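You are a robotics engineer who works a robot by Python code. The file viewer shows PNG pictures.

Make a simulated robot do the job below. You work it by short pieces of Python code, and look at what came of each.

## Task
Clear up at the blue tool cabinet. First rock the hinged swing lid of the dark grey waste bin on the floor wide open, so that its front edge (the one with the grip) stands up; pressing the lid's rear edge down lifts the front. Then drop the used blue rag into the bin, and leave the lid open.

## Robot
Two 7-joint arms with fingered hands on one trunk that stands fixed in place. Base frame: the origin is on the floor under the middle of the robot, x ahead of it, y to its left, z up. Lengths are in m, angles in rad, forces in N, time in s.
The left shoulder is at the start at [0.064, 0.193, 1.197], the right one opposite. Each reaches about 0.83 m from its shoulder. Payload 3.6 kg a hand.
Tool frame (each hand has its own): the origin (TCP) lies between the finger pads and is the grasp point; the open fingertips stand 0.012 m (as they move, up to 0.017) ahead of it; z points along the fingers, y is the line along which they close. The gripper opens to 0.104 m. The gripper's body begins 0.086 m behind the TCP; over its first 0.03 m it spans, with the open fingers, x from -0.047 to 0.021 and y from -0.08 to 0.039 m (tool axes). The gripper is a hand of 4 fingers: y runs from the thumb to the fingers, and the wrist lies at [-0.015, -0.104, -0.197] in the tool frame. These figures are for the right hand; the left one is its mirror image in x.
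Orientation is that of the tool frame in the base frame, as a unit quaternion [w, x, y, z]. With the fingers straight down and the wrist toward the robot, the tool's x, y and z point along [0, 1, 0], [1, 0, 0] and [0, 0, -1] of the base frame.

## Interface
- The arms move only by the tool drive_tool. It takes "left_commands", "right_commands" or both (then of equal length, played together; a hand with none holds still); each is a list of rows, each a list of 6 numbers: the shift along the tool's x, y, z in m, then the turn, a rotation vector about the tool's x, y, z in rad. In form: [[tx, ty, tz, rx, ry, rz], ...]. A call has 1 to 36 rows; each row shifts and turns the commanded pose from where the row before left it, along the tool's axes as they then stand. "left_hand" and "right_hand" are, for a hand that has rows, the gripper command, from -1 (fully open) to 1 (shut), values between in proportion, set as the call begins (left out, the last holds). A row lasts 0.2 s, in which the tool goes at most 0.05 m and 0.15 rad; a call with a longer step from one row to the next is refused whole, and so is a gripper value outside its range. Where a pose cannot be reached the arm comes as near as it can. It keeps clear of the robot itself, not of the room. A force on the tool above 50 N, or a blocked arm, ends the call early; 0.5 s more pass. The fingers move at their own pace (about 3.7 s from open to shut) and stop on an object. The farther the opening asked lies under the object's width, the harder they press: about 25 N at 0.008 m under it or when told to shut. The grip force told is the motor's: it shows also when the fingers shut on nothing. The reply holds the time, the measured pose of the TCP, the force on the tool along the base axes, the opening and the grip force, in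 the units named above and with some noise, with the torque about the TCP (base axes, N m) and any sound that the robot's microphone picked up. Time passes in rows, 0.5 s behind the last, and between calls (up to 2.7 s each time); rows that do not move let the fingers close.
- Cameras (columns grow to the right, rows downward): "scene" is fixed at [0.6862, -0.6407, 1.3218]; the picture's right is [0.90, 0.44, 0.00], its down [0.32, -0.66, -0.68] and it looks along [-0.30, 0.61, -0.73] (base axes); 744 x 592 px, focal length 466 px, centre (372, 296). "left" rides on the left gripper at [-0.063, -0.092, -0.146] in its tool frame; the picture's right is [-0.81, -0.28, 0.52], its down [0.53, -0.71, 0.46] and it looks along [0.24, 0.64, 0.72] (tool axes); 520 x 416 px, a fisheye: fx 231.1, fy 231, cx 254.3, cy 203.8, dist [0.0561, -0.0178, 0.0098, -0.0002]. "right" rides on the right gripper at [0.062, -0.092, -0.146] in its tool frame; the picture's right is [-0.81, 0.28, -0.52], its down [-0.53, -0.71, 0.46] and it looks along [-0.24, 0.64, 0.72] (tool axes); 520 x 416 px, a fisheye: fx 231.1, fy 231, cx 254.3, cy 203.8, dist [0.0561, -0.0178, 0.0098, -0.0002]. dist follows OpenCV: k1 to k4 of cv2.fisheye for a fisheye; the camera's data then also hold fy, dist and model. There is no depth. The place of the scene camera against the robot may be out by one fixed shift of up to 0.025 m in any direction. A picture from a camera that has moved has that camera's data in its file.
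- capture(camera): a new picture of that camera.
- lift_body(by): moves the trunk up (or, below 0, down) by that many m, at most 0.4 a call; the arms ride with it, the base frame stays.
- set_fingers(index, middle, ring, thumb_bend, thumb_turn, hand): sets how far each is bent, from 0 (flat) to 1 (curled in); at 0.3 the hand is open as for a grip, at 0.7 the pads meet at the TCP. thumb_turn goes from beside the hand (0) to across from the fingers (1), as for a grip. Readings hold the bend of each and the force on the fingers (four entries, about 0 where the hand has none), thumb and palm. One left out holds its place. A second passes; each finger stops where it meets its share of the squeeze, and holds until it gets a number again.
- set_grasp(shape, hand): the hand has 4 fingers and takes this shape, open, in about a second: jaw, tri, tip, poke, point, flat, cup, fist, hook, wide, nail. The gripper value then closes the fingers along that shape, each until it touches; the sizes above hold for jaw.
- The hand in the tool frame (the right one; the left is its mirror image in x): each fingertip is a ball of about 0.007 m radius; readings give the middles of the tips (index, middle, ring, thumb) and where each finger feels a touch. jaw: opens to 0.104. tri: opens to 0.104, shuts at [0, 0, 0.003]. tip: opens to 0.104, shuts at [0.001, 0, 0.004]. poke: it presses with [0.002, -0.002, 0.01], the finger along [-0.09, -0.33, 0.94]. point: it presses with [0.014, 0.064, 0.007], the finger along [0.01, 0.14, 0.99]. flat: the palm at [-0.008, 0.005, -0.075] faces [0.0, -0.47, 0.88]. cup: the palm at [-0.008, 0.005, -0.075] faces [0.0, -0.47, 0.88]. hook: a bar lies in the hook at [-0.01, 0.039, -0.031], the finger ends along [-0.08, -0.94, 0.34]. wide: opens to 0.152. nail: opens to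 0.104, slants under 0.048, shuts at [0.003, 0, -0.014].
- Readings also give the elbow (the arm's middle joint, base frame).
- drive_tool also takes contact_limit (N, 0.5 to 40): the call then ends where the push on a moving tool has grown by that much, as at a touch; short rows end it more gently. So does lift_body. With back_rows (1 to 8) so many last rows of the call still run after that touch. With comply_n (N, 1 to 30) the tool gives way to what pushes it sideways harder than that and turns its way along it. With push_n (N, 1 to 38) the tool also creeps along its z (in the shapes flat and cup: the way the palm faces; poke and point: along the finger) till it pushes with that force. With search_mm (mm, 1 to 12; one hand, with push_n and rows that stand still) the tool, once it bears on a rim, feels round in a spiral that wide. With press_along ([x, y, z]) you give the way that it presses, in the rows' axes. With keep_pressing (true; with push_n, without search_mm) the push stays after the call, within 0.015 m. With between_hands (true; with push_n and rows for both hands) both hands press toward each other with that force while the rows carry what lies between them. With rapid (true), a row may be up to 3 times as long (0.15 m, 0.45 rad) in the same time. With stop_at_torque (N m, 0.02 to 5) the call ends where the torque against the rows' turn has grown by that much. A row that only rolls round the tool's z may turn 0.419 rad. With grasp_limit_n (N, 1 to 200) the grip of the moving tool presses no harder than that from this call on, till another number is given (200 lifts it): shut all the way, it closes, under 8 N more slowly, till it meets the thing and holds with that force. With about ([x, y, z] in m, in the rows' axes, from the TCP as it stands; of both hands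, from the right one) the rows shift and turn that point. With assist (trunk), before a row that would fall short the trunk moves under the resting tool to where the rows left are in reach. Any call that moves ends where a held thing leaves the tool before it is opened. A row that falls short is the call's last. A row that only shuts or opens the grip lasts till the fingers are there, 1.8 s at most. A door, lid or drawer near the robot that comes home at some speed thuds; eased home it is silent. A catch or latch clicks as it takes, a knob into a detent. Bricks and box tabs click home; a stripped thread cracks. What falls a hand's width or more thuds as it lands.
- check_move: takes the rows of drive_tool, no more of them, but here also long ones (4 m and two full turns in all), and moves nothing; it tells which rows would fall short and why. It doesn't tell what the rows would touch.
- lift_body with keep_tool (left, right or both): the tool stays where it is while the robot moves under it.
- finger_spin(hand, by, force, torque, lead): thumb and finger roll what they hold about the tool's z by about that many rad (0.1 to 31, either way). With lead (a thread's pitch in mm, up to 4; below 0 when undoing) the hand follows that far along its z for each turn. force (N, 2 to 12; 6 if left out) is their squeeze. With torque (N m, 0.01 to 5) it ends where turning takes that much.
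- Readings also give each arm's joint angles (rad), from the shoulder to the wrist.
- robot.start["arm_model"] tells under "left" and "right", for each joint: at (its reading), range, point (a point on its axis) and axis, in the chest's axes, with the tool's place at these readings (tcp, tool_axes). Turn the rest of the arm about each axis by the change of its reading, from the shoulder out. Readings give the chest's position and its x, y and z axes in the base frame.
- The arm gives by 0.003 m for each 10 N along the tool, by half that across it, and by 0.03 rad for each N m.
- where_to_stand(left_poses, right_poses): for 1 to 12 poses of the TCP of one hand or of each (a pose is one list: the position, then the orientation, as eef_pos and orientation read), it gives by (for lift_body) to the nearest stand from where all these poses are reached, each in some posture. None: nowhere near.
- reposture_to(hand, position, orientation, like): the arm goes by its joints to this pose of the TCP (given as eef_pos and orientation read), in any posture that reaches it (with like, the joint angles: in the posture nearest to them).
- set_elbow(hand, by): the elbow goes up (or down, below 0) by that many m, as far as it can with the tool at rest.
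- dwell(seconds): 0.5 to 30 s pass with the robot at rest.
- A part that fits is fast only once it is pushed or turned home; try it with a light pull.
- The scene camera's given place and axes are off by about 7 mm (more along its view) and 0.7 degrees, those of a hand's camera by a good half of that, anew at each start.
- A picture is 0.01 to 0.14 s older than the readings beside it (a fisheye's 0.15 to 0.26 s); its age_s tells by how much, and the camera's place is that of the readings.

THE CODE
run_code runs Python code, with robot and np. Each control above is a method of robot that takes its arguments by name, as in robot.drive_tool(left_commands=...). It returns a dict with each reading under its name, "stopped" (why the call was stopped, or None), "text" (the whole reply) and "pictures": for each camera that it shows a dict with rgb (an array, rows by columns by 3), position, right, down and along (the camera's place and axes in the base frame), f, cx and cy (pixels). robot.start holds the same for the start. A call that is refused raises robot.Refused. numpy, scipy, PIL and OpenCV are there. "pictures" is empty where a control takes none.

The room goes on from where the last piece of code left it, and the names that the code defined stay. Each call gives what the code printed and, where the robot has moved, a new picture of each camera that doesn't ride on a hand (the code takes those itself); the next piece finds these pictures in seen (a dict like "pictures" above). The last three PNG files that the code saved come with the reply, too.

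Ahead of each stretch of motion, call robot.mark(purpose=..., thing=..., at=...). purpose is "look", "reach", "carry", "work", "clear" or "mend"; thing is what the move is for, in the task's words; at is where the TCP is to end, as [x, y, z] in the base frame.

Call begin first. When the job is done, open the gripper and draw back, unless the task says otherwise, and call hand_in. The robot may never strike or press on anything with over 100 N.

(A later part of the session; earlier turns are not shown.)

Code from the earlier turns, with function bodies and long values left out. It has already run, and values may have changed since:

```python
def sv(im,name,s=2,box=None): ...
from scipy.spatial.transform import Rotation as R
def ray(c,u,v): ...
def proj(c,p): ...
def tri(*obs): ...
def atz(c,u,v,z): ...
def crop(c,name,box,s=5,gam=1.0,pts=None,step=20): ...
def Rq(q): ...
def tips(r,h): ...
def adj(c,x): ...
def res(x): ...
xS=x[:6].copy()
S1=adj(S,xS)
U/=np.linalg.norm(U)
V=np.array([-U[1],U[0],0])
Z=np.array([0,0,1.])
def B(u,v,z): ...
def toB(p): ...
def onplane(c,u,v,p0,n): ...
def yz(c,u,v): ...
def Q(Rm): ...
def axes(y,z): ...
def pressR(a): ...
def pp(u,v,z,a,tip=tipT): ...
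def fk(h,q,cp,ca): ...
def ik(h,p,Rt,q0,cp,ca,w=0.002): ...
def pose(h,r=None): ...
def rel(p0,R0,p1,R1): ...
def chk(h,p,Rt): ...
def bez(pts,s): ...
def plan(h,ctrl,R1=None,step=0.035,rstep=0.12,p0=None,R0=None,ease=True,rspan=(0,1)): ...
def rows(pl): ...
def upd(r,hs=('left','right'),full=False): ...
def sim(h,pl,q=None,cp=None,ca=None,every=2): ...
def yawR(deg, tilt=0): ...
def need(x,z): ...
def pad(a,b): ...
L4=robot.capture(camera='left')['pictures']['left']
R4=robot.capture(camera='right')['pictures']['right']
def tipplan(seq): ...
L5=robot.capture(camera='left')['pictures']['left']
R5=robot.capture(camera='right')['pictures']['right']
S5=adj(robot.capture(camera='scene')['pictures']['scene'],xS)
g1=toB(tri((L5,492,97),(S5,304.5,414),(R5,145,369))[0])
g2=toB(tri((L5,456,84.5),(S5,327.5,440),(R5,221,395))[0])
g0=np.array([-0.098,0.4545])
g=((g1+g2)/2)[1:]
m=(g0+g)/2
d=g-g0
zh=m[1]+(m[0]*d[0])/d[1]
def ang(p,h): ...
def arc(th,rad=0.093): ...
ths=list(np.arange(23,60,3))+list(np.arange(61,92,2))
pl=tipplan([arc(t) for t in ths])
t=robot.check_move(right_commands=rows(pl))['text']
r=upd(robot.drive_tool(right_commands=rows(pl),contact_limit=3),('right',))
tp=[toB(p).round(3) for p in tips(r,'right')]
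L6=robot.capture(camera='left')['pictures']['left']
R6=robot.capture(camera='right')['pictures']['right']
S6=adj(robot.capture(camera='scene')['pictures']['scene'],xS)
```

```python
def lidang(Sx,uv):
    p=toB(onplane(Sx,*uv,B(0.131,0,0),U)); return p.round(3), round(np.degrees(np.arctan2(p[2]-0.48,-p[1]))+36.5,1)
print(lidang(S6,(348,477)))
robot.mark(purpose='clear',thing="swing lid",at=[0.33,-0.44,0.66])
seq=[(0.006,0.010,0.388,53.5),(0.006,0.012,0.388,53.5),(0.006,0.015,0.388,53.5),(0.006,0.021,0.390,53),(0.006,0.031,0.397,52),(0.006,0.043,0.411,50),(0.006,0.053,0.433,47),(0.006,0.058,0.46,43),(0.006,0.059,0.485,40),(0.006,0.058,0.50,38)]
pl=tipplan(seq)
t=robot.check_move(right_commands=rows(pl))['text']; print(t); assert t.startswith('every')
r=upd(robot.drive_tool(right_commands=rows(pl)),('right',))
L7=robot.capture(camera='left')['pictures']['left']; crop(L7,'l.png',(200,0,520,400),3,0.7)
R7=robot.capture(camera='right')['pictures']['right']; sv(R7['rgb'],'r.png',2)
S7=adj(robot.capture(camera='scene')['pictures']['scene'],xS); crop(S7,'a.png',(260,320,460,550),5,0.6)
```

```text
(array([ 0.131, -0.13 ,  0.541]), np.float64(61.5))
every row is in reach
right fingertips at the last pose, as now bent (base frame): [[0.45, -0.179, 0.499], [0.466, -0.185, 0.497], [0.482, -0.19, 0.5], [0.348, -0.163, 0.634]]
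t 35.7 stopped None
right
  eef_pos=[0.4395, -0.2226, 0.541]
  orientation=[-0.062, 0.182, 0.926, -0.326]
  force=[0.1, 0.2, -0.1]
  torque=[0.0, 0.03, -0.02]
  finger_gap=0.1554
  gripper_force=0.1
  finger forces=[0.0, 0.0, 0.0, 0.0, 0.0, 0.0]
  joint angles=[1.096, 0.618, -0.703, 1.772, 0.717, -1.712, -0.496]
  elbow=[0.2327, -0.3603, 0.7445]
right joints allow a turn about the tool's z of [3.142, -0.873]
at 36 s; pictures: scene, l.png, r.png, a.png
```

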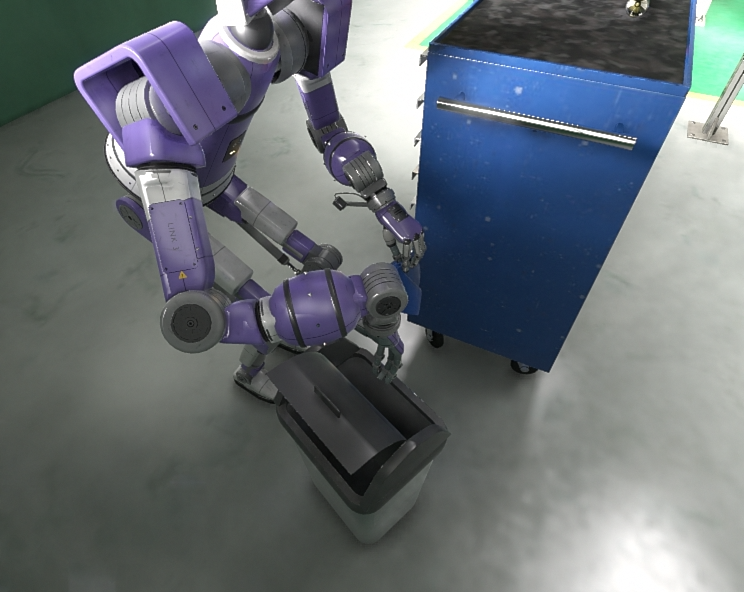

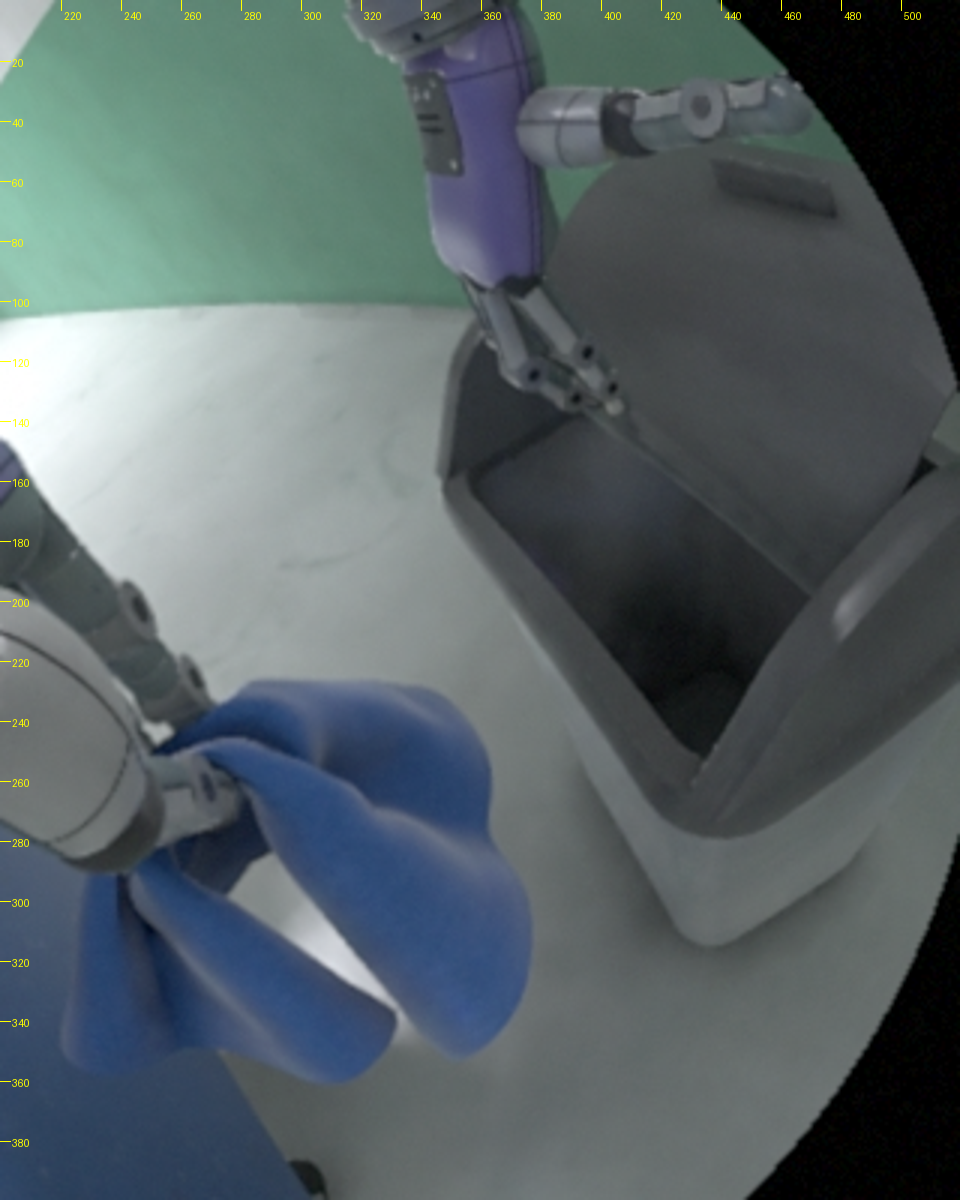

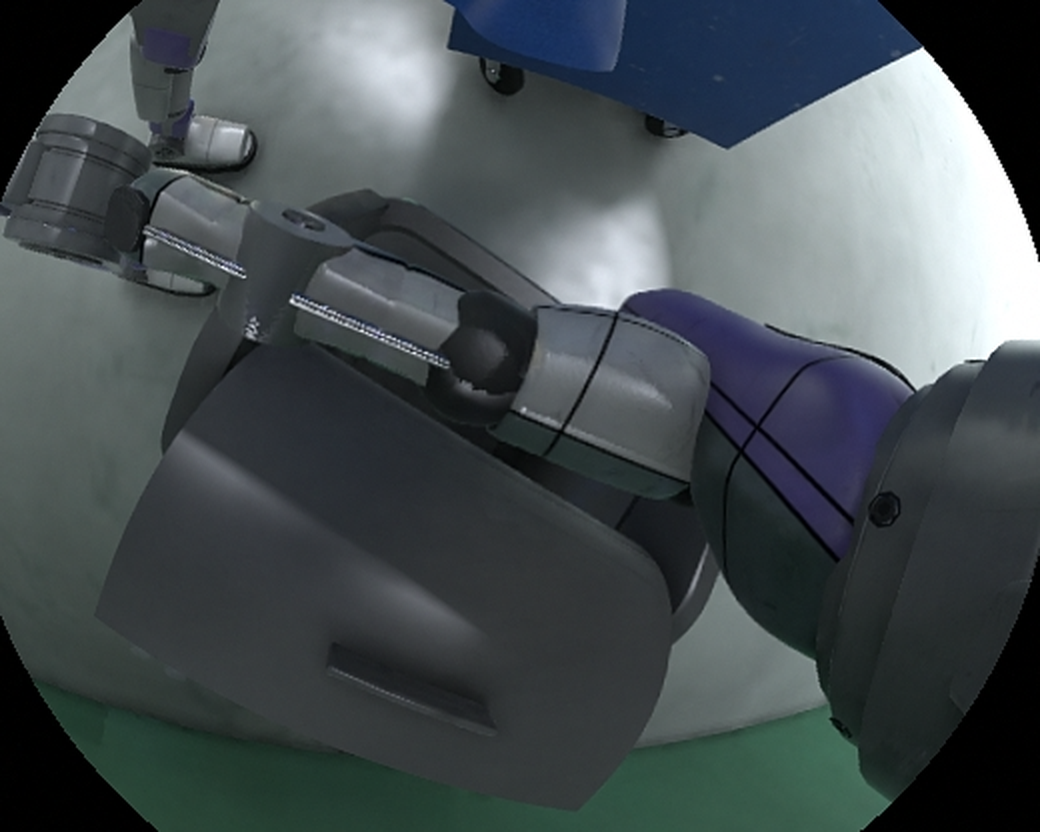

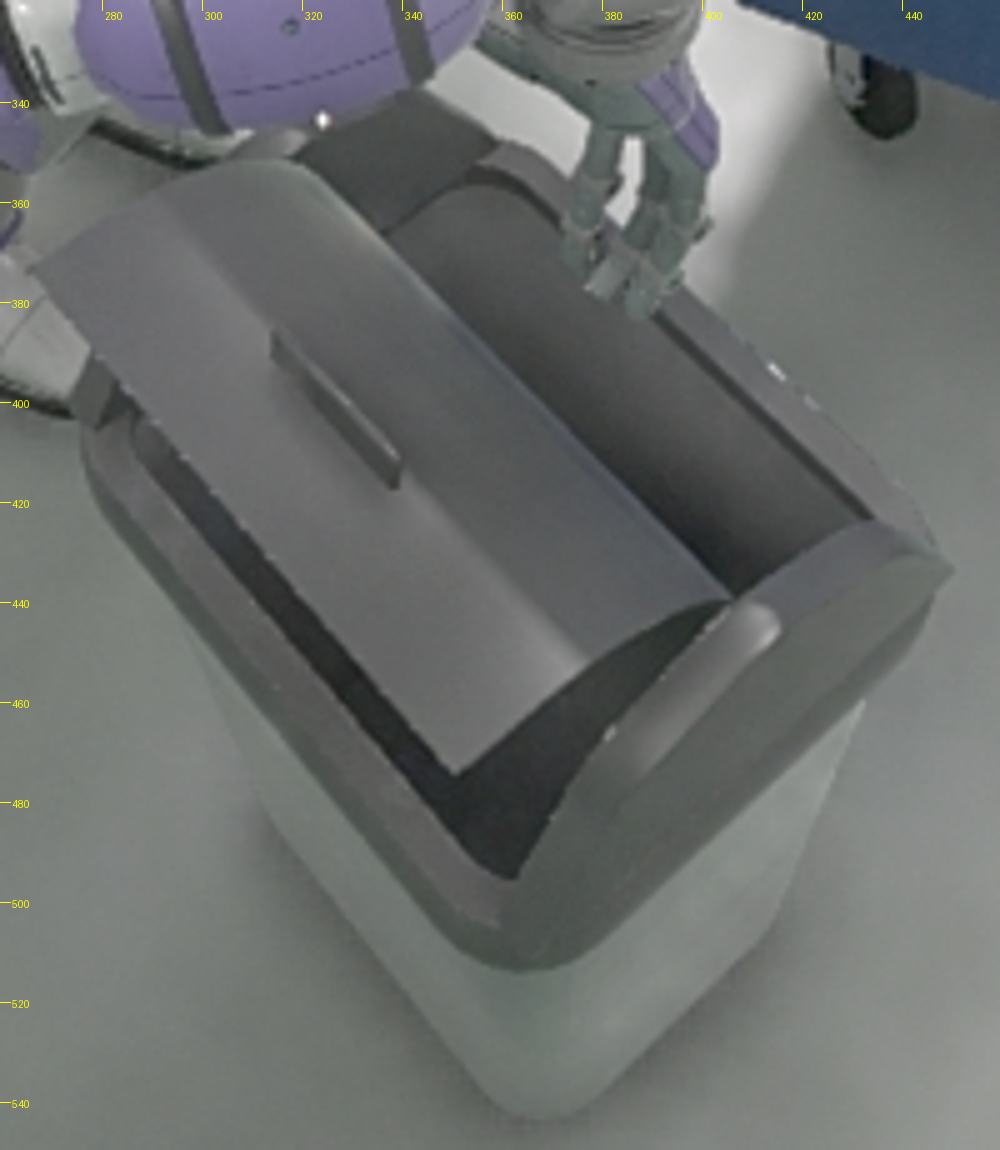

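```python
print('front far',toB(tri((S7,350.5,474.5),(R7,289,405))[0]).round(3),'near',toB(tri((S7,265,373.5),(R7,47.5,307))[0]).round(3))
g=toB(tri((S7,313,386),(R7,163,334),(L7,476,62))[0]); print(g.round(3), ang(g[1:],0.48)-ang(g0,0.48))
m=(g0+g[1:])/2; d=g[1:]-g0; zh=m[1]+(m[0]*d[0])/d[1]; print('zh',zh,ang(g[1:],zh)-ang(g0,zh))
print('rim inner',[toB(atz(S7,*uv,0.40)).round(3) for uv in [(368,361),(400,391.5),(432,421)]],'outer',toB(atz(S7,414,392,0.40)).round(3))
crop(S6,'a.png',(350,230,450,330),10,0.6,step=10)
crop(R4,'r.png',(200,0,350,90),7,0.6,step=10)
crop(L7,'l.png',(205,215,390,375),6,0.7,step=10)
```

```text
front far [ 0.134 -0.126  0.548] near [-0.127 -0.124  0.548]
[-0.036 -0.077  0.556] 59.220687852296294
zh 0.48755977846677023 60.29561570395984
rim inner [array([-0.092,  0.106,  0.4  ]), array([0.016, 0.106, 0.4  ]), array([0.112, 0.107, 0.4  ])] outer [0.037 0.128 0.4  ]
at 36 s; pictures: a.png, r.png, l.png
```

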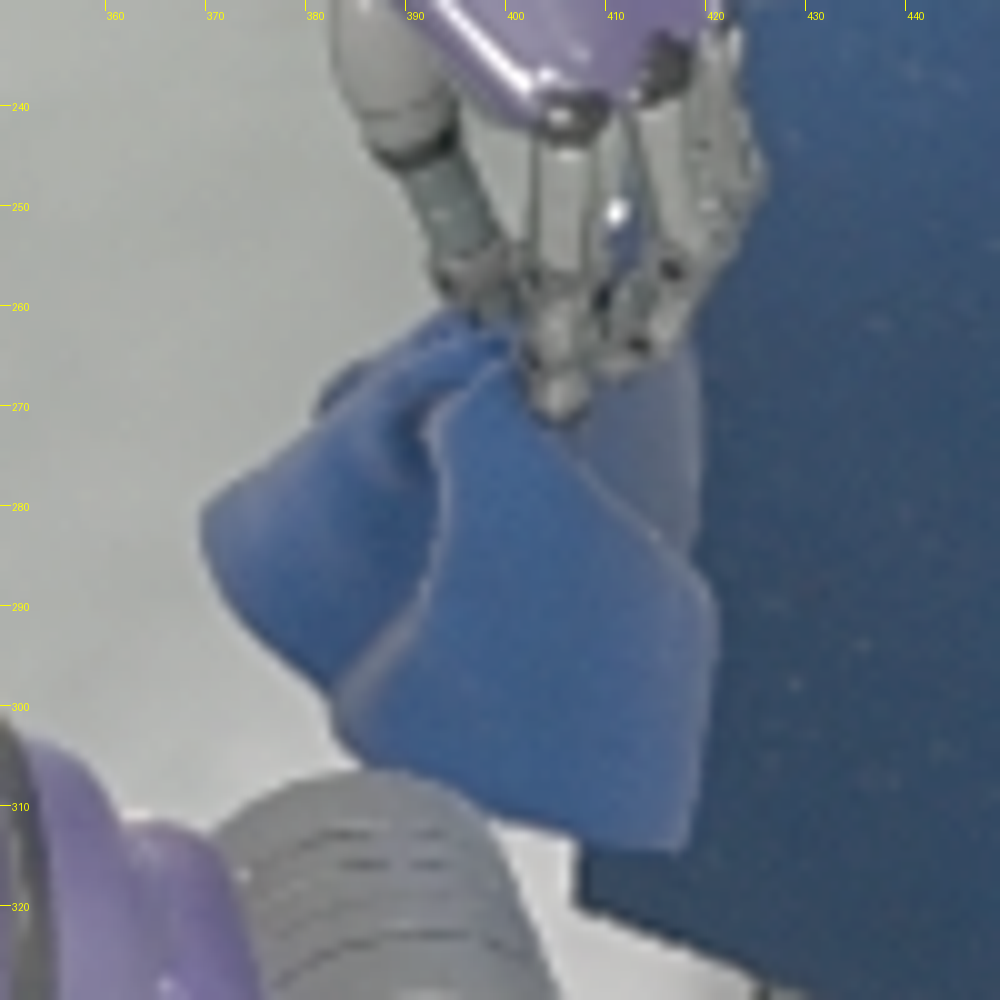

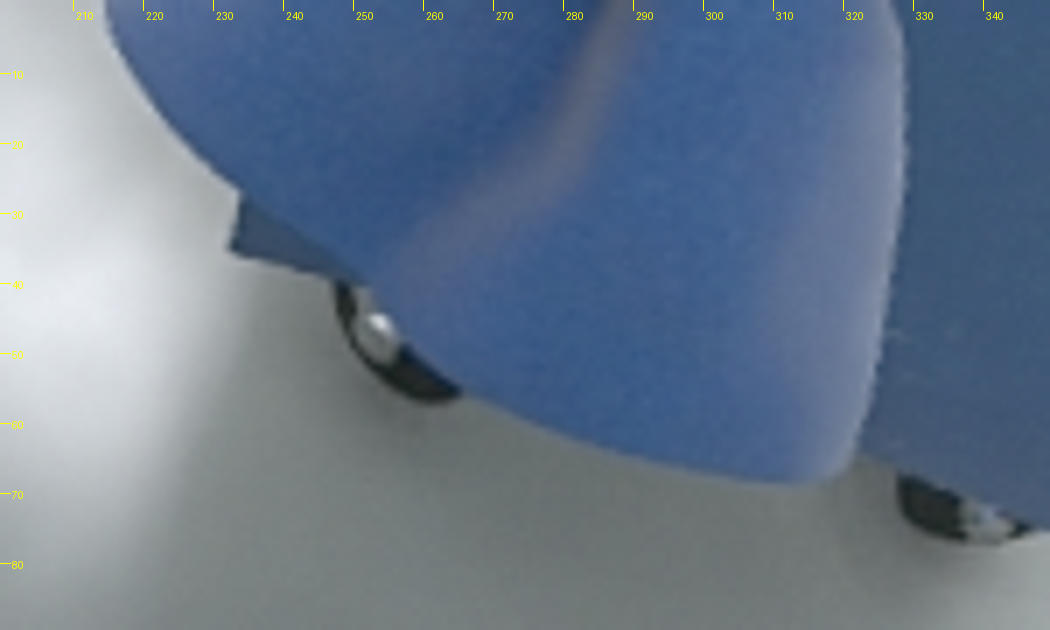

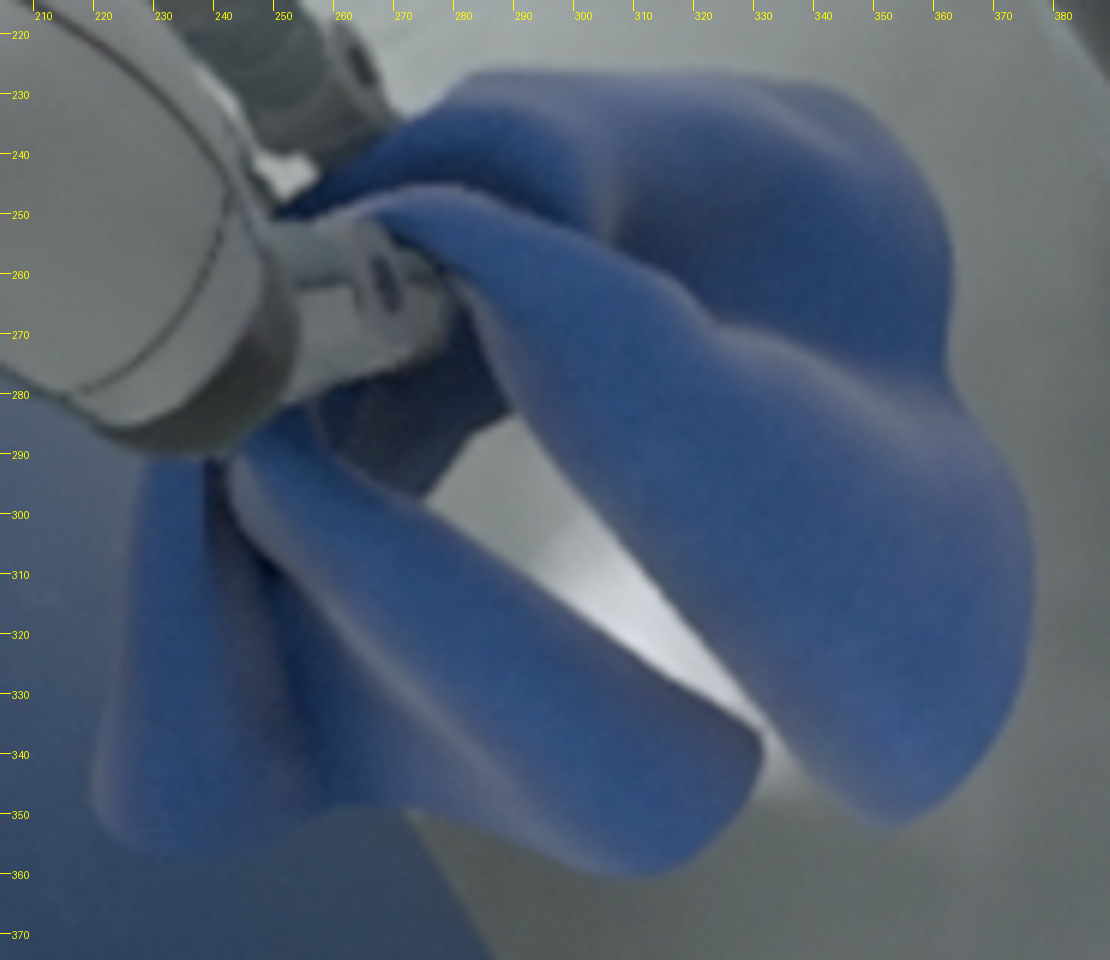

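```python
pL,RL=pose('left')
def show(n,t): print(n,(toB(t[0])-toB(pL)).round(3),'tool',RL.inv().apply(t[0]-pL).round(3),t[1])
show('back lobe',tri((S6,370,281),(L7,355,352)))
show('front corner',tri((S6,418,314),(R4,317,68)))
show('front corner3',tri((S6,418,314),(R4,317,68),(L7,322,227)))
show('side fold',tri((S6,384,302),(L7,358,243),(R4,256,45)))
show('front shoulder',tri((S6,421,290),(L7,284,226)))
for uv in [(222,350),(312,361),(332,338),(270,349),(275,297),(290,283)]:
    o,d=ray(L7,*uv)
    print(uv,[((toB(o+d*t)-toB(pL)).round(3).tolist(),round(float(np.linalg.norm(o+d*t-pL)),3),proj(S6,o+d*t).round(0).tolist()) for t in (0.20,0.22,0.24,0.26)])
```

```text
back lobe [-0.083 -0.033 -0.089] tool [-0.03  -0.104  0.065] [array([ 1.1, -0.4]), array([3.4, 0.2])]
front corner [ 0.064 -0.02  -0.099] tool [-0.023  0.036  0.112] [array([-0.4,  0.7]), array([ 0.7, -1.1])]
front corner3 [ 0.066 -0.036 -0.086] tool [-0.039  0.04   0.099] [array([-4.4,  0.9]), array([0.9, 3.7]), array([-9.1,  1.4])]
side fold [ 0.    -0.072 -0.066] tool [-0.072 -0.02   0.063] [array([-1.6, -1.1]), array([-0.4,  2.1]), array([3.9, 3.2])]
front shoulder [ 0.051 -0.009 -0.04 ] tool [-0.012  0.039  0.052] [array([-2.4,  2.1]), array([-6.7,  0. ])]
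(222, 350) [([-0.063, 0.056, -0.026], 0.088, [404.0, 249.0]), ([-0.057, 0.068, -0.04], 0.097, [409.0, 252.0]), ([-0.051, 0.08, -0.054], 0.11, [414.0, 255.0]), ([-0.045, 0.093, -0.069], 0.124, [419.0, 258.0])]
(312, 361) [([-0.081, -0.001, -0.065], 0.104, [381.0, 267.0]), ([-0.077, 0.006, -0.083], 0.113, [384.0, 272.0]), ([-0.073, 0.012, -0.101], 0.125, [388.0, 277.0]), ([-0.068, 0.019, -0.12], 0.139, [391.0, 282.0])]
(332, 338) [([-0.068, -0.021, -0.067], 0.098, [379.0, 275.0]), ([-0.063, -0.016, -0.086], 0.108, [382.0, 281.0]), ([-0.057, -0.011, -0.105], 0.12, [385.0, 286.0]), ([-0.051, -0.007, -0.123], 0.134, [388.0, 292.0])]
(270, 349) [([-0.066, 0.025, -0.048], 0.085, [394.0, 261.0]), ([-0.06, 0.034, -0.065], 0.095, [398.0, 265.0]), ([-0.054, 0.044, -0.081], 0.107, [402.0, 270.0]), ([-0.048, 0.053, -0.098], 0.121, [406.0, 274.0])]
(275, 297) [([-0.027, 0.007, -0.038], 0.048, [400.0, 270.0]), ([-0.017, 0.015, -0.054], 0.059, [405.0, 275.0]), ([-0.008, 0.023, -0.07], 0.074, [410.0, 280.0]), ([0.002, 0.03, -0.086], 0.091, [414.0, 286.0])]
(290, 283) [([-0.02, -0.008, -0.04], 0.045, [397.0, 275.0]), ([-0.009, -0.002, -0.056], 0.057, [402.0, 281.0]), ([0.002, 0.004, -0.072], 0.072, [407.0, 287.0]), ([0.012, 0.011, -0.088], 0.089, [411.0, 292.0])]
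at 36 s; pictures: none, as the robot has not moved
```

```python
vv=np.linspace(-0.108,0.108,60); prof=np.c_[vv,np.interp(abs(vv),[0,0.02,0.048,0.07,0.092,0.108],[0.487,0.484,0.472,0.456,0.432,0.405])]
prof=np.r_[prof,[[-0.098,0.455],[-0.09,0.448]]]
th=np.radians(61); d=prof-[0,0.485]; LID=np.c_[d[:,0]*np.cos(th)+d[:,1]*np.sin(th),-d[:,0]*np.sin(th)+d[:,1]*np.cos(th)]+[0,0.485]
print(LID[::6].round(3).tolist())
def dlid(p):
    b=toB(p); return np.hypot(np.min(np.linalg.norm(LID-b[1:],axis=1)),max(0,abs(b[0])-0.132))
plR=plan('right',[[0.44,-0.205,0.68],[0.39,-0.33,0.665],[0.335,-0.45,0.66]],yawR(10))
sim('right',plR)
ptsR=np.array([[0.007,0.058,0.003],[-0.029,0.059,0],[0,-0.06,0.002],[0.045,-0.077,-0.015],[0.107,-0.043,-0.088],[0.062,-0.092,-0.146]])
cl=[round(min(dlid(p+r_.apply(k)) for k in ptsR),3) for p,r_ in plR]; print(np.array(cl))
t=robot.check_move(right_commands=rows(plR))['text']; print(t); assert t.startswith('every') and min(cl)>0.028
robot.mark(purpose='clear',thing="swing lid",at=[0.335,-0.45,0.66])
r=upd(robot.drive_tool(right_commands=rows(plR),right_hand=-1),('right',))
Rdrop=R.from_rotvec(-U*np.radians(20))*yawR(0,15)
print('z axis in bin',[round(Rdrop.apply([0,0,1])@k,2) for k in (U,V,Z)])
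pl1=plan('left',[B(0.005,0.105,0.54)],Rdrop,step=0.03)
q=sim('left',pl1)
pl2=plan('left',[B(0.005,0.045,0.53),B(0.005,0.04,0.50),B(0.005,0.055,0.44)],Rdrop,step=0.015,p0=pl1[-1][0],R0=Rdrop)
sim('left',pl2,q)
ptsL={'index':[-0.007,0.004,0.005],'thumb':[0,-0.014,0.003],'thumbopen':[0,-0.06,0.002],'idxMCP':[-0.014,0.053,-0.07],'thumbbase':[-0.005,-0.045,-0.06],'cam':[-0.063,-0.092,-0.146]}
for n,k in ptsL.items(): print(n,round(min(dlid(p+r_.apply(k)) for p,r_ in pl2),3),toB(pl2[-1][0]+Rdrop.apply(k)).round(3))
print(robot.check_move(left_commands=rows(pl1)+rows(pl2))['text'])
R8=robot.capture(camera='right')['pictures']['right']; sv(R8['rgb'],'r.png',2)
```

```text
[[-0.122, 0.541], [-0.082, 0.538], [-0.053, 0.529], [-0.03, 0.517], [-0.011, 0.502], [0.002, 0.484], [0.009, 0.463], [0.012, 0.439], [0.009, 0.413], [-0.001, 0.382], [-0.074, 0.556]]
0 [ 0.44  -0.223  0.541] [ 1.1   0.61 -0.7   1.78  0.72 -1.72 -0.49] 0.0 elb [ 0.23 -0.36  0.75] wr [ 0.47 -0.19  0.76]
2 [ 0.439 -0.221  0.574] [ 1.08  0.65 -0.62  1.9   0.75 -1.75 -0.38] 0.0 elb [ 0.23 -0.37  0.75] wr [ 0.46 -0.2   0.8 ]
4 [ 0.426 -0.245  0.632] [ 0.97  0.77 -0.39  2.12  0.85 -1.77 -0.2 ] 0.0 elb [ 0.2  -0.4   0.77] wr [ 0.42 -0.24  0.86]
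6 [ 0.402 -0.299  0.658] [ 0.64  0.89  0.02  2.26  0.95 -1.64 -0.15] 0.0 elb [ 0.13 -0.44  0.78] wr [ 0.37 -0.32  0.88]
8 [ 0.375 -0.36   0.663] [ 0.3   0.76  0.49  2.28  1.   -1.56 -0.27] 0.0 elb [ 0.05 -0.42  0.77] wr [ 0.32 -0.39  0.88]
10 [ 0.349 -0.42   0.661] [ 0.17  0.59  0.8   2.21  1.09 -1.48 -0.41] 0.0 elb [ 0.   -0.39  0.76] wr [ 0.26 -0.45  0.87]
12 [ 0.335 -0.45   0.66 ] [ 0.14  0.53  0.92  2.14  1.14 -1.44 -0.47] 0.0 elb [-0.01 -0.37  0.75] wr [ 0.23 -0.48  0.86]
[0.045 0.051 0.064 0.085 0.103 0.102 0.093 0.089 0.094 0.109 0.12  0.132
 0.139]
every row is in reach
right fingertips at the last pose, as now bent (base frame): [[0.391, -0.434, 0.655], [0.394, -0.45, 0.654], [0.398, -0.467, 0.658], [0.273, -0.351, 0.746]]
t 38.6 stopped None
right
  eef_pos=[0.3327, -0.448, 0.6583]
  orientation=[-0.002, 0.644, 0.765, -0.001]
  force=[0.7, -0.3, -0.3]
  torque=[-0.01, -0.01, 0.01]
  finger_gap=0.0984
  gripper_force=0.1
  finger forces=[0.0, 0.0, 0.1, 0.0, 0.1, 0.0]
  joint angles=[0.005, 0.613, 0.899, 2.138, 1.196, -1.3, -0.407]
  elbow=[-0.0302, -0.391, 0.7854]
right joints allow a turn about the tool's z of [5.061, -3.142]
z axis in bin [np.float64(0.24), np.float64(-0.24), np.float64(-0.94)]
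0 [0.414 0.054 0.58 ] [ 0.48  0.47 -0.62  2.29 -0.16 -1.02  0.51] 0.0 elb [0.07 0.32 0.7 ] wr [0.28 0.12 0.74]
2 [0.422 0.03  0.575] [ 0.51  0.37 -0.65  2.23 -0.19 -1.05  0.53] 0.0 elb [0.08 0.29 0.69] wr [0.29 0.1  0.74]
4 [ 0.44  -0.019  0.565] [ 0.56  0.19 -0.68  2.09 -0.27 -1.07  0.6 ] 0.0 elb [0.09 0.23 0.67] wr [0.31 0.05 0.73]
6 [ 0.457 -0.069  0.555] [ 0.6   0.01 -0.69  1.93 -0.36 -1.06  0.69] 0.0 elb [0.1  0.18 0.67] wr [ 0.32 -0.    0.72]
8 [ 0.474 -0.118  0.545] [ 0.65 -0.14 -0.69  1.74 -0.44 -1.03  0.8 ] 0.0 elb [0.12 0.13 0.68] wr [ 0.34 -0.05  0.71]
10 [ 0.483 -0.142  0.54 ] [ 0.68 -0.22 -0.68  1.63 -0.49 -1.    0.87] 0.0 elb [0.13 0.11 0.68] wr [ 0.35 -0.07  0.71]
0 [ 0.483 -0.142  0.54 ] [ 0.68 -0.22 -0.68  1.63 -0.49 -1.    0.87] 0.0 elb [0.13 0.11 0.68] wr [ 0.35 -0.07  0.71]
2 [ 0.477 -0.156  0.537] [ 0.67 -0.25 -0.69  1.59 -0.53 -0.99  0.9 ] 0.0 elb [0.13 0.1  0.68] wr [ 0.35 -0.09  0.71]
4 [ 0.467 -0.181  0.524] [ 0.66 -0.3  -0.72  1.5  -0.61 -0.94  0.97] 0.0 elb [0.12 0.08 0.69] wr [ 0.34 -0.11  0.69]
6 [ 0.461 -0.194  0.499] [ 0.67 -0.32 -0.73  1.38 -0.68 -0.87  1.06] 0.0 elb [0.12 0.08 0.69] wr [ 0.33 -0.13  0.67]
8 [ 0.461 -0.194  0.469] [ 0.69 -0.32 -0.71  1.26 -0.72 -0.78  1.14] 0.0 elb [0.13 0.08 0.69] wr [ 0.33 -0.12  0.64]
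10 [ 0.463 -0.19   0.445] [ 0.71 -0.32 -0.7   1.16 -0.76 -0.71  1.21] 0.0 elb [0.14 0.08 0.69] wr [ 0.33 -0.12  0.61]
11 [ 0.464 -0.189  0.44 ] [ 0.72 -0.32 -0.69  1.14 -0.77 -0.69  1.23] 0.0 elb [0.14 0.08 0.69] wr [ 0.33 -0.12  0.61]
index 0.035 [0.012 0.049 0.438]
thumb 0.033 [-0.007  0.048  0.436]
thumbopen 0.013 [-0.048  0.028  0.431]
idxMCP 0.086 [0.041 0.083 0.517]
thumbbase 0.043 [-0.048  0.045  0.493]
cam 0.072 [-0.088 -0.005  0.587]
every row is in reach
left fingertips at the last pose, as now bent (base frame): [[0.468, -0.196, 0.438], [0.465, -0.177, 0.431], [0.463, -0.163, 0.43], [0.449, -0.191, 0.435]]
at 39 s; pictures: scene, r.png
```

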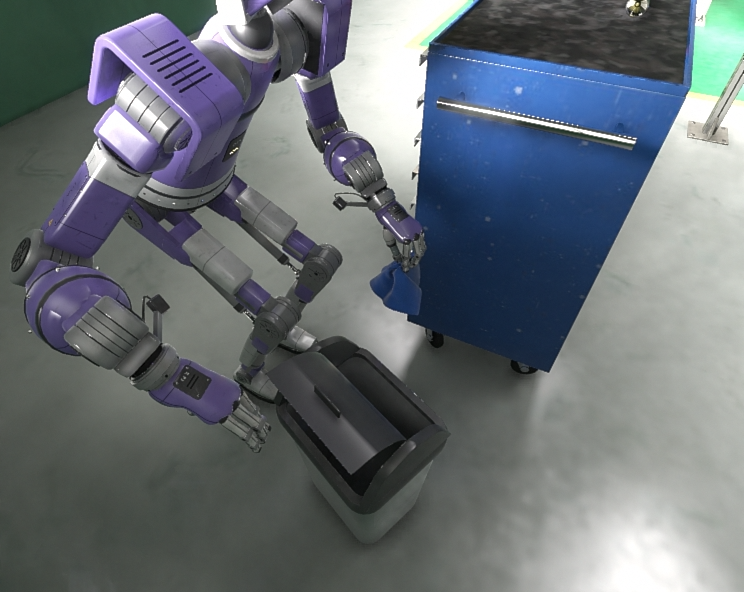

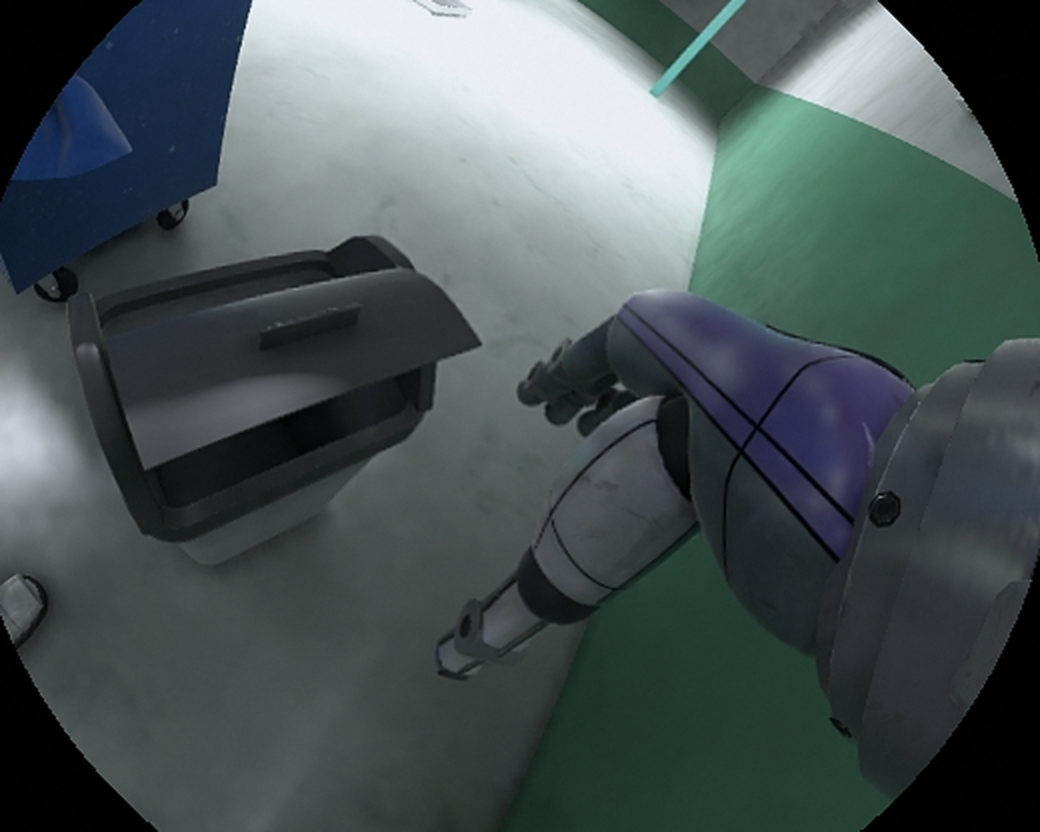

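```python
robot.mark(purpose='carry',thing='used blue rag',at=[float(v) for v in B(0.005,0.055,0.44)])
pl1=plan('left',[B(0.0,0.16,0.55),B(0.005,0.055,0.535)],Rdrop,step=0.028,rspan=(0,0.8))
t=robot.check_move(left_commands=rows(pl1))['text']; print(t); assert t.startswith('every')
r=upd(robot.drive_tool(left_commands=rows(pl1)),('left',)); print(toB(pose('left')[0]).round(3))
def look():
    global Lc,Rc,Sc
    Lc=robot.capture(camera='left')['pictures']['left']; crop(Lc,'l.png',(0,0,520,416),2,0.7,step=40)
    Rc=robot.capture(camera='right')['pictures']['right']; crop(Rc,'r.png',(0,30,270,300),3,0.7)
    Sc=adj(robot.capture(camera='scene')['pictures']['scene'],xS); crop(Sc,'a.png',(260,320,460,550),5,0.6)
look()
```

```text
every row is in reach
left fingertips at the last pose, as now bent (base frame): [[0.468, -0.196, 0.533], [0.465, -0.177, 0.526], [0.463, -0.163, 0.525], [0.449, -0.191, 0.53]]
t 41.4 stopped None
left
  eef_pos=[0.4639, -0.1877, 0.5336]
  orientation=[0.157, 0.681, 0.712, -0.068]
  force=[0.2, 0.2, -0.4]
  torque=[0.03, -0.01, -0.03]
  finger_gap=0.0
  gripper_force=25.2
  finger forces=[0.0, 0.0, 0.1, 0.0, 0.1, 0.0]
  joint angles=[0.983, -0.08, -1.129, 1.513, -0.4, -1.185, 1.391]
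  elbow=[0.2098, 0.1401, 0.6918]
left joints allow a turn about the tool's z of [2.967, -0.524]
[0.005 0.056 0.534]
at 42 s; pictures: scene, l.png, r.png, a.png
```

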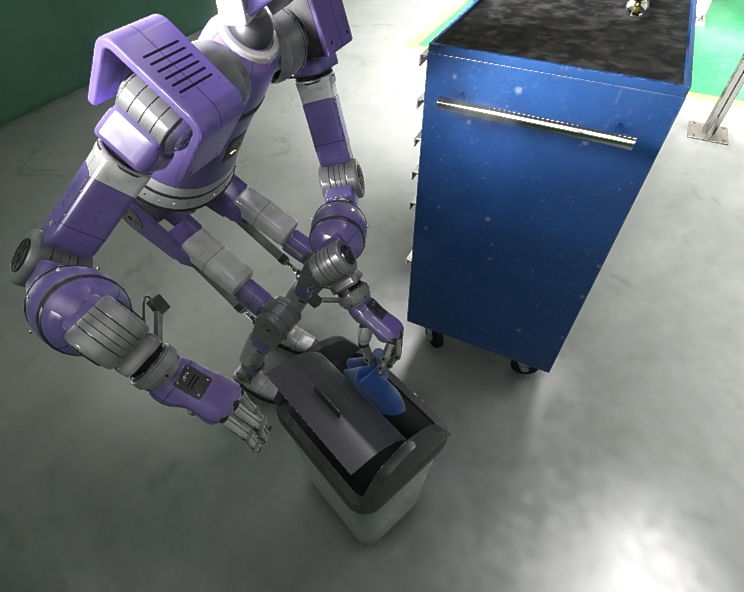

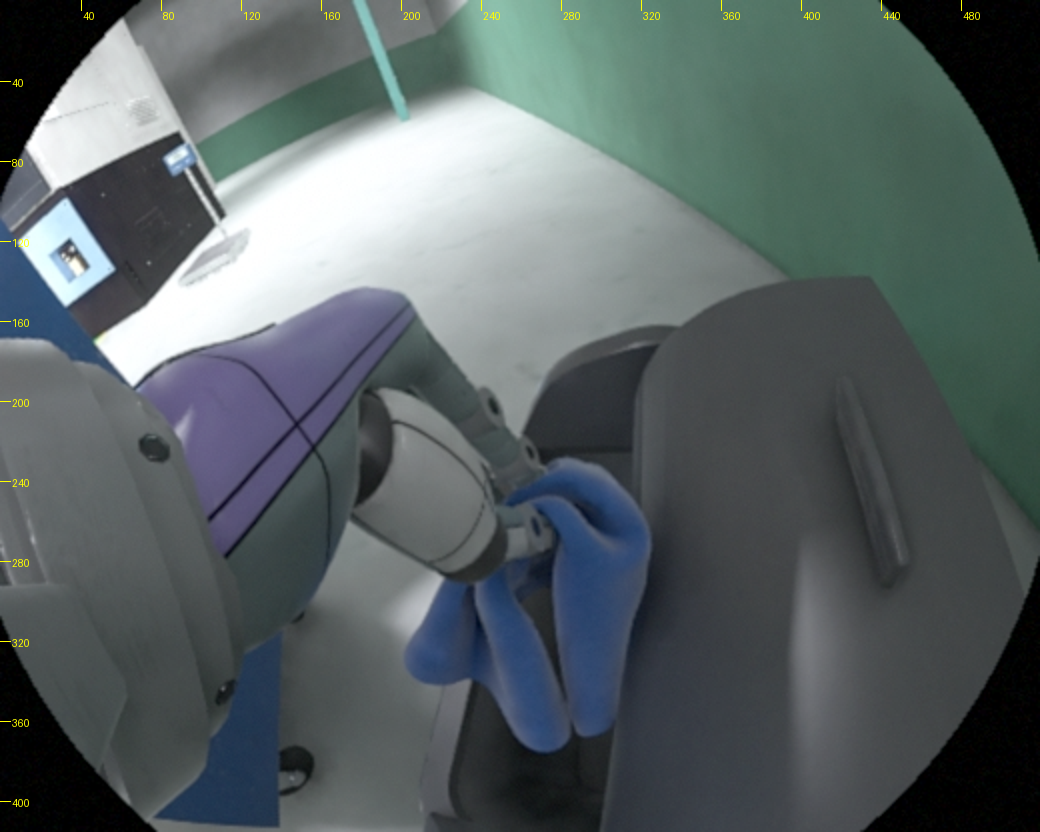

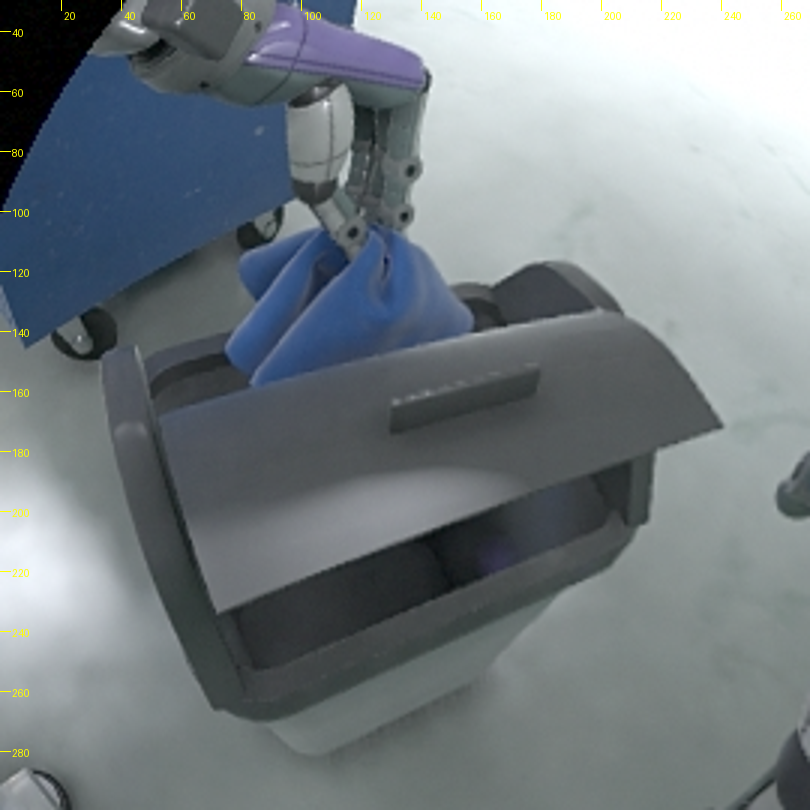

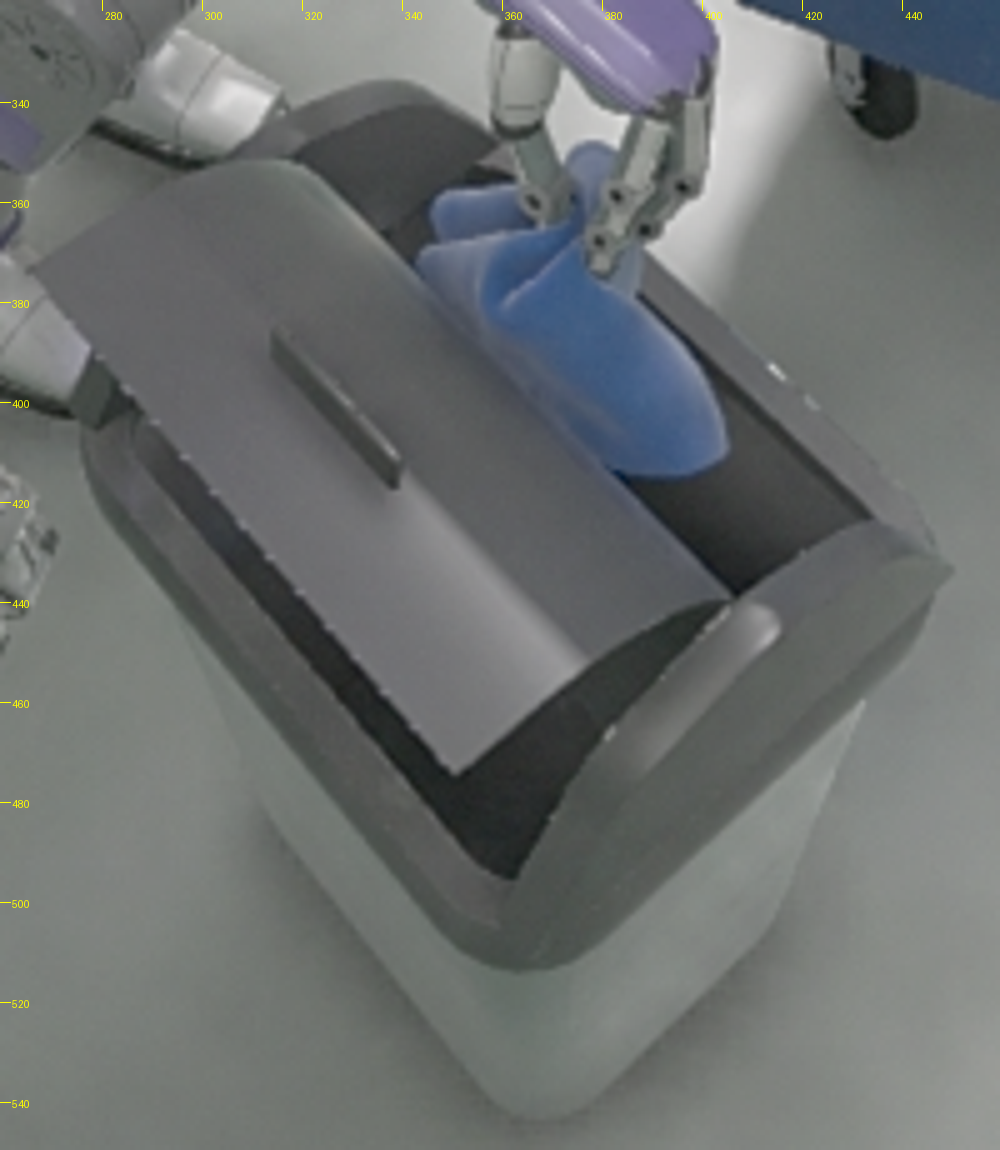

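```python
for o in [((Lc,205,331),(Rc,80,119),(Sc,377,348.5)),((Lc,272,375),(Rc,75,146),(Sc,346,361)),((Rc,157,138),(Sc,405,410)),((Lc,236,340),(Rc,86,130))]:
    t=tri(*o); print(toB(t[0]).round(3),t[1])
print(toB(atz(Lc,230,360,0.40)).round(3))
print('front far corner',toB(tri((Lc,435,139),(Rc,241,171.5),(Sc,350.5,474.5))[0]).round(3))
```

```text
[-0.062  0.107  0.478] [array([-1.6,  4.7]), array([ 2.2, -1. ]), array([-0.1,  0.6])]
[-0.086  0.039  0.48 ] [array([-2.7, -0.1]), array([2.3, 2.1]), array([-0.4, -1.7])]
[0.076 0.056 0.447] [array([-1.7, -2.9]), array([-1.3,  3.3])]
[-0.062  0.073  0.48 ] [array([-0.3,  0.9]), array([ 0.5, -0.1])]
[-0.076  0.106  0.4  ]
front far corner [ 0.129 -0.125  0.543]
at 42 s; pictures: none, as the robot has not moved
```

```python
Rdrop2=R.from_rotvec(-U*np.radians(27))*yawR(3,15)
pl2=plan('left',[B(0.007,0.042,0.49),B(0.01,0.042,0.46),B(0.01,0.048,0.425)],Rdrop2,step=0.014,rspan=(0,0.65))
sim('left',pl2)
ptsL.update({'thumbopen':[0,-0.045,0.006],'ringopen':[0.028,0.045,0.004],'ringPIP':[0.035,0.06,-0.03],'ringMCP':[0.04,0.055,-0.075]})
def drim(p): b=toB(p); return np.hypot(b[1]-np.clip(b[1],0.106,0.128),b[2]-min(b[2],0.40))
for n,k in ptsL.items(): print(n,round(min(dlid(p+r_.apply(k)) for p,r_ in pl2),3),round(min(drim(p+r_.apply(k)) for p,r_ in pl2),3),toB(pl2[-1][0]+Rdrop2.apply(k)).round(3))
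t=robot.check_move(left_commands=rows(pl2))['text']; print(t); assert t.startswith('every')
robot.mark(purpose='carry',thing='used blue rag',at=[float(v) for v in pl2[-1][0]])
r=upd(robot.drive_tool(left_commands=rows(pl2)),('left',)); print(toB(pose('left')[0]).round(3))
look()
```

```text
0 [ 0.464 -0.188  0.534] [ 0.98 -0.08 -1.13  1.51 -0.4  -1.18  1.39] 0.0 elb [0.21 0.14 0.69] wr [ 0.33 -0.12  0.7 ]
2 [ 0.463 -0.192  0.52 ] [ 0.98 -0.09 -1.13  1.46 -0.4  -1.14  1.43] 0.0 elb [0.21 0.14 0.69] wr [ 0.33 -0.12  0.69]
4 [ 0.462 -0.197  0.494] [ 0.96 -0.11 -1.12  1.36 -0.42 -1.04  1.5 ] 0.0 elb [0.2  0.13 0.69] wr [ 0.34 -0.12  0.66]
6 [ 0.463 -0.2    0.466] [ 0.96 -0.12 -1.1   1.24 -0.43 -0.93  1.57] 0.0 elb [0.2  0.13 0.69] wr [ 0.34 -0.12  0.64]
8 [ 0.465 -0.199  0.439] [ 0.96 -0.15 -1.1   1.11 -0.48 -0.84  1.64] 0.0 elb [0.2  0.12 0.69] wr [ 0.34 -0.12  0.61]
10 [ 0.466 -0.197  0.425] [ 0.97 -0.16 -1.1   1.04 -0.5  -0.79  1.67] 0.0 elb [0.2  0.12 0.69] wr [ 0.34 -0.12  0.59]
index 0.029 0.068 [0.018 0.043 0.423]
thumb 0.026 0.069 [-0.002  0.04   0.422]
thumbopen 0.01 0.084 [-0.028  0.024  0.418]
idxMCP 0.083 0.099 [0.046 0.086 0.497]
thumbbase 0.036 0.102 [-0.041  0.042  0.48 ]
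cam 0.07 0.208 [-0.077  0.002  0.58 ]
ringopen 0.076 0.019 [0.038 0.091 0.412]
ringPIP 0.103 0.041 [0.04  0.116 0.441]
ringMCP 0.124 0.079 [0.023 0.132 0.479]
every row is in reach
left fingertips at the last pose, as now bent (base frame): [[0.47, -0.205, 0.424], [0.466, -0.187, 0.416], [0.462, -0.173, 0.414], [0.45, -0.2, 0.423]]
t 44.6 stopped None
left
  eef_pos=[0.4642, -0.1967, 0.4273]
  orientation=[0.168, 0.655, 0.726, -0.123]
  force=[0.0, 0.3, -0.4]
  torque=[0.02, -0.03, -0.04]
  finger_gap=0.0
  gripper_force=24.6
  finger forces=[0.0, 0.1, 0.2, 0.0, 0.1, 0.0]
  joint angles=[1.176, -0.098, -1.477, 1.054, -0.304, -0.89, 1.951]
  elbow=[0.2552, 0.1342, 0.7109]
left joints allow a turn about the tool's z of [1.92, -0.873]
[0.009 0.048 0.427]
at 45 s; pictures: scene, l.png, r.png, a.png
```

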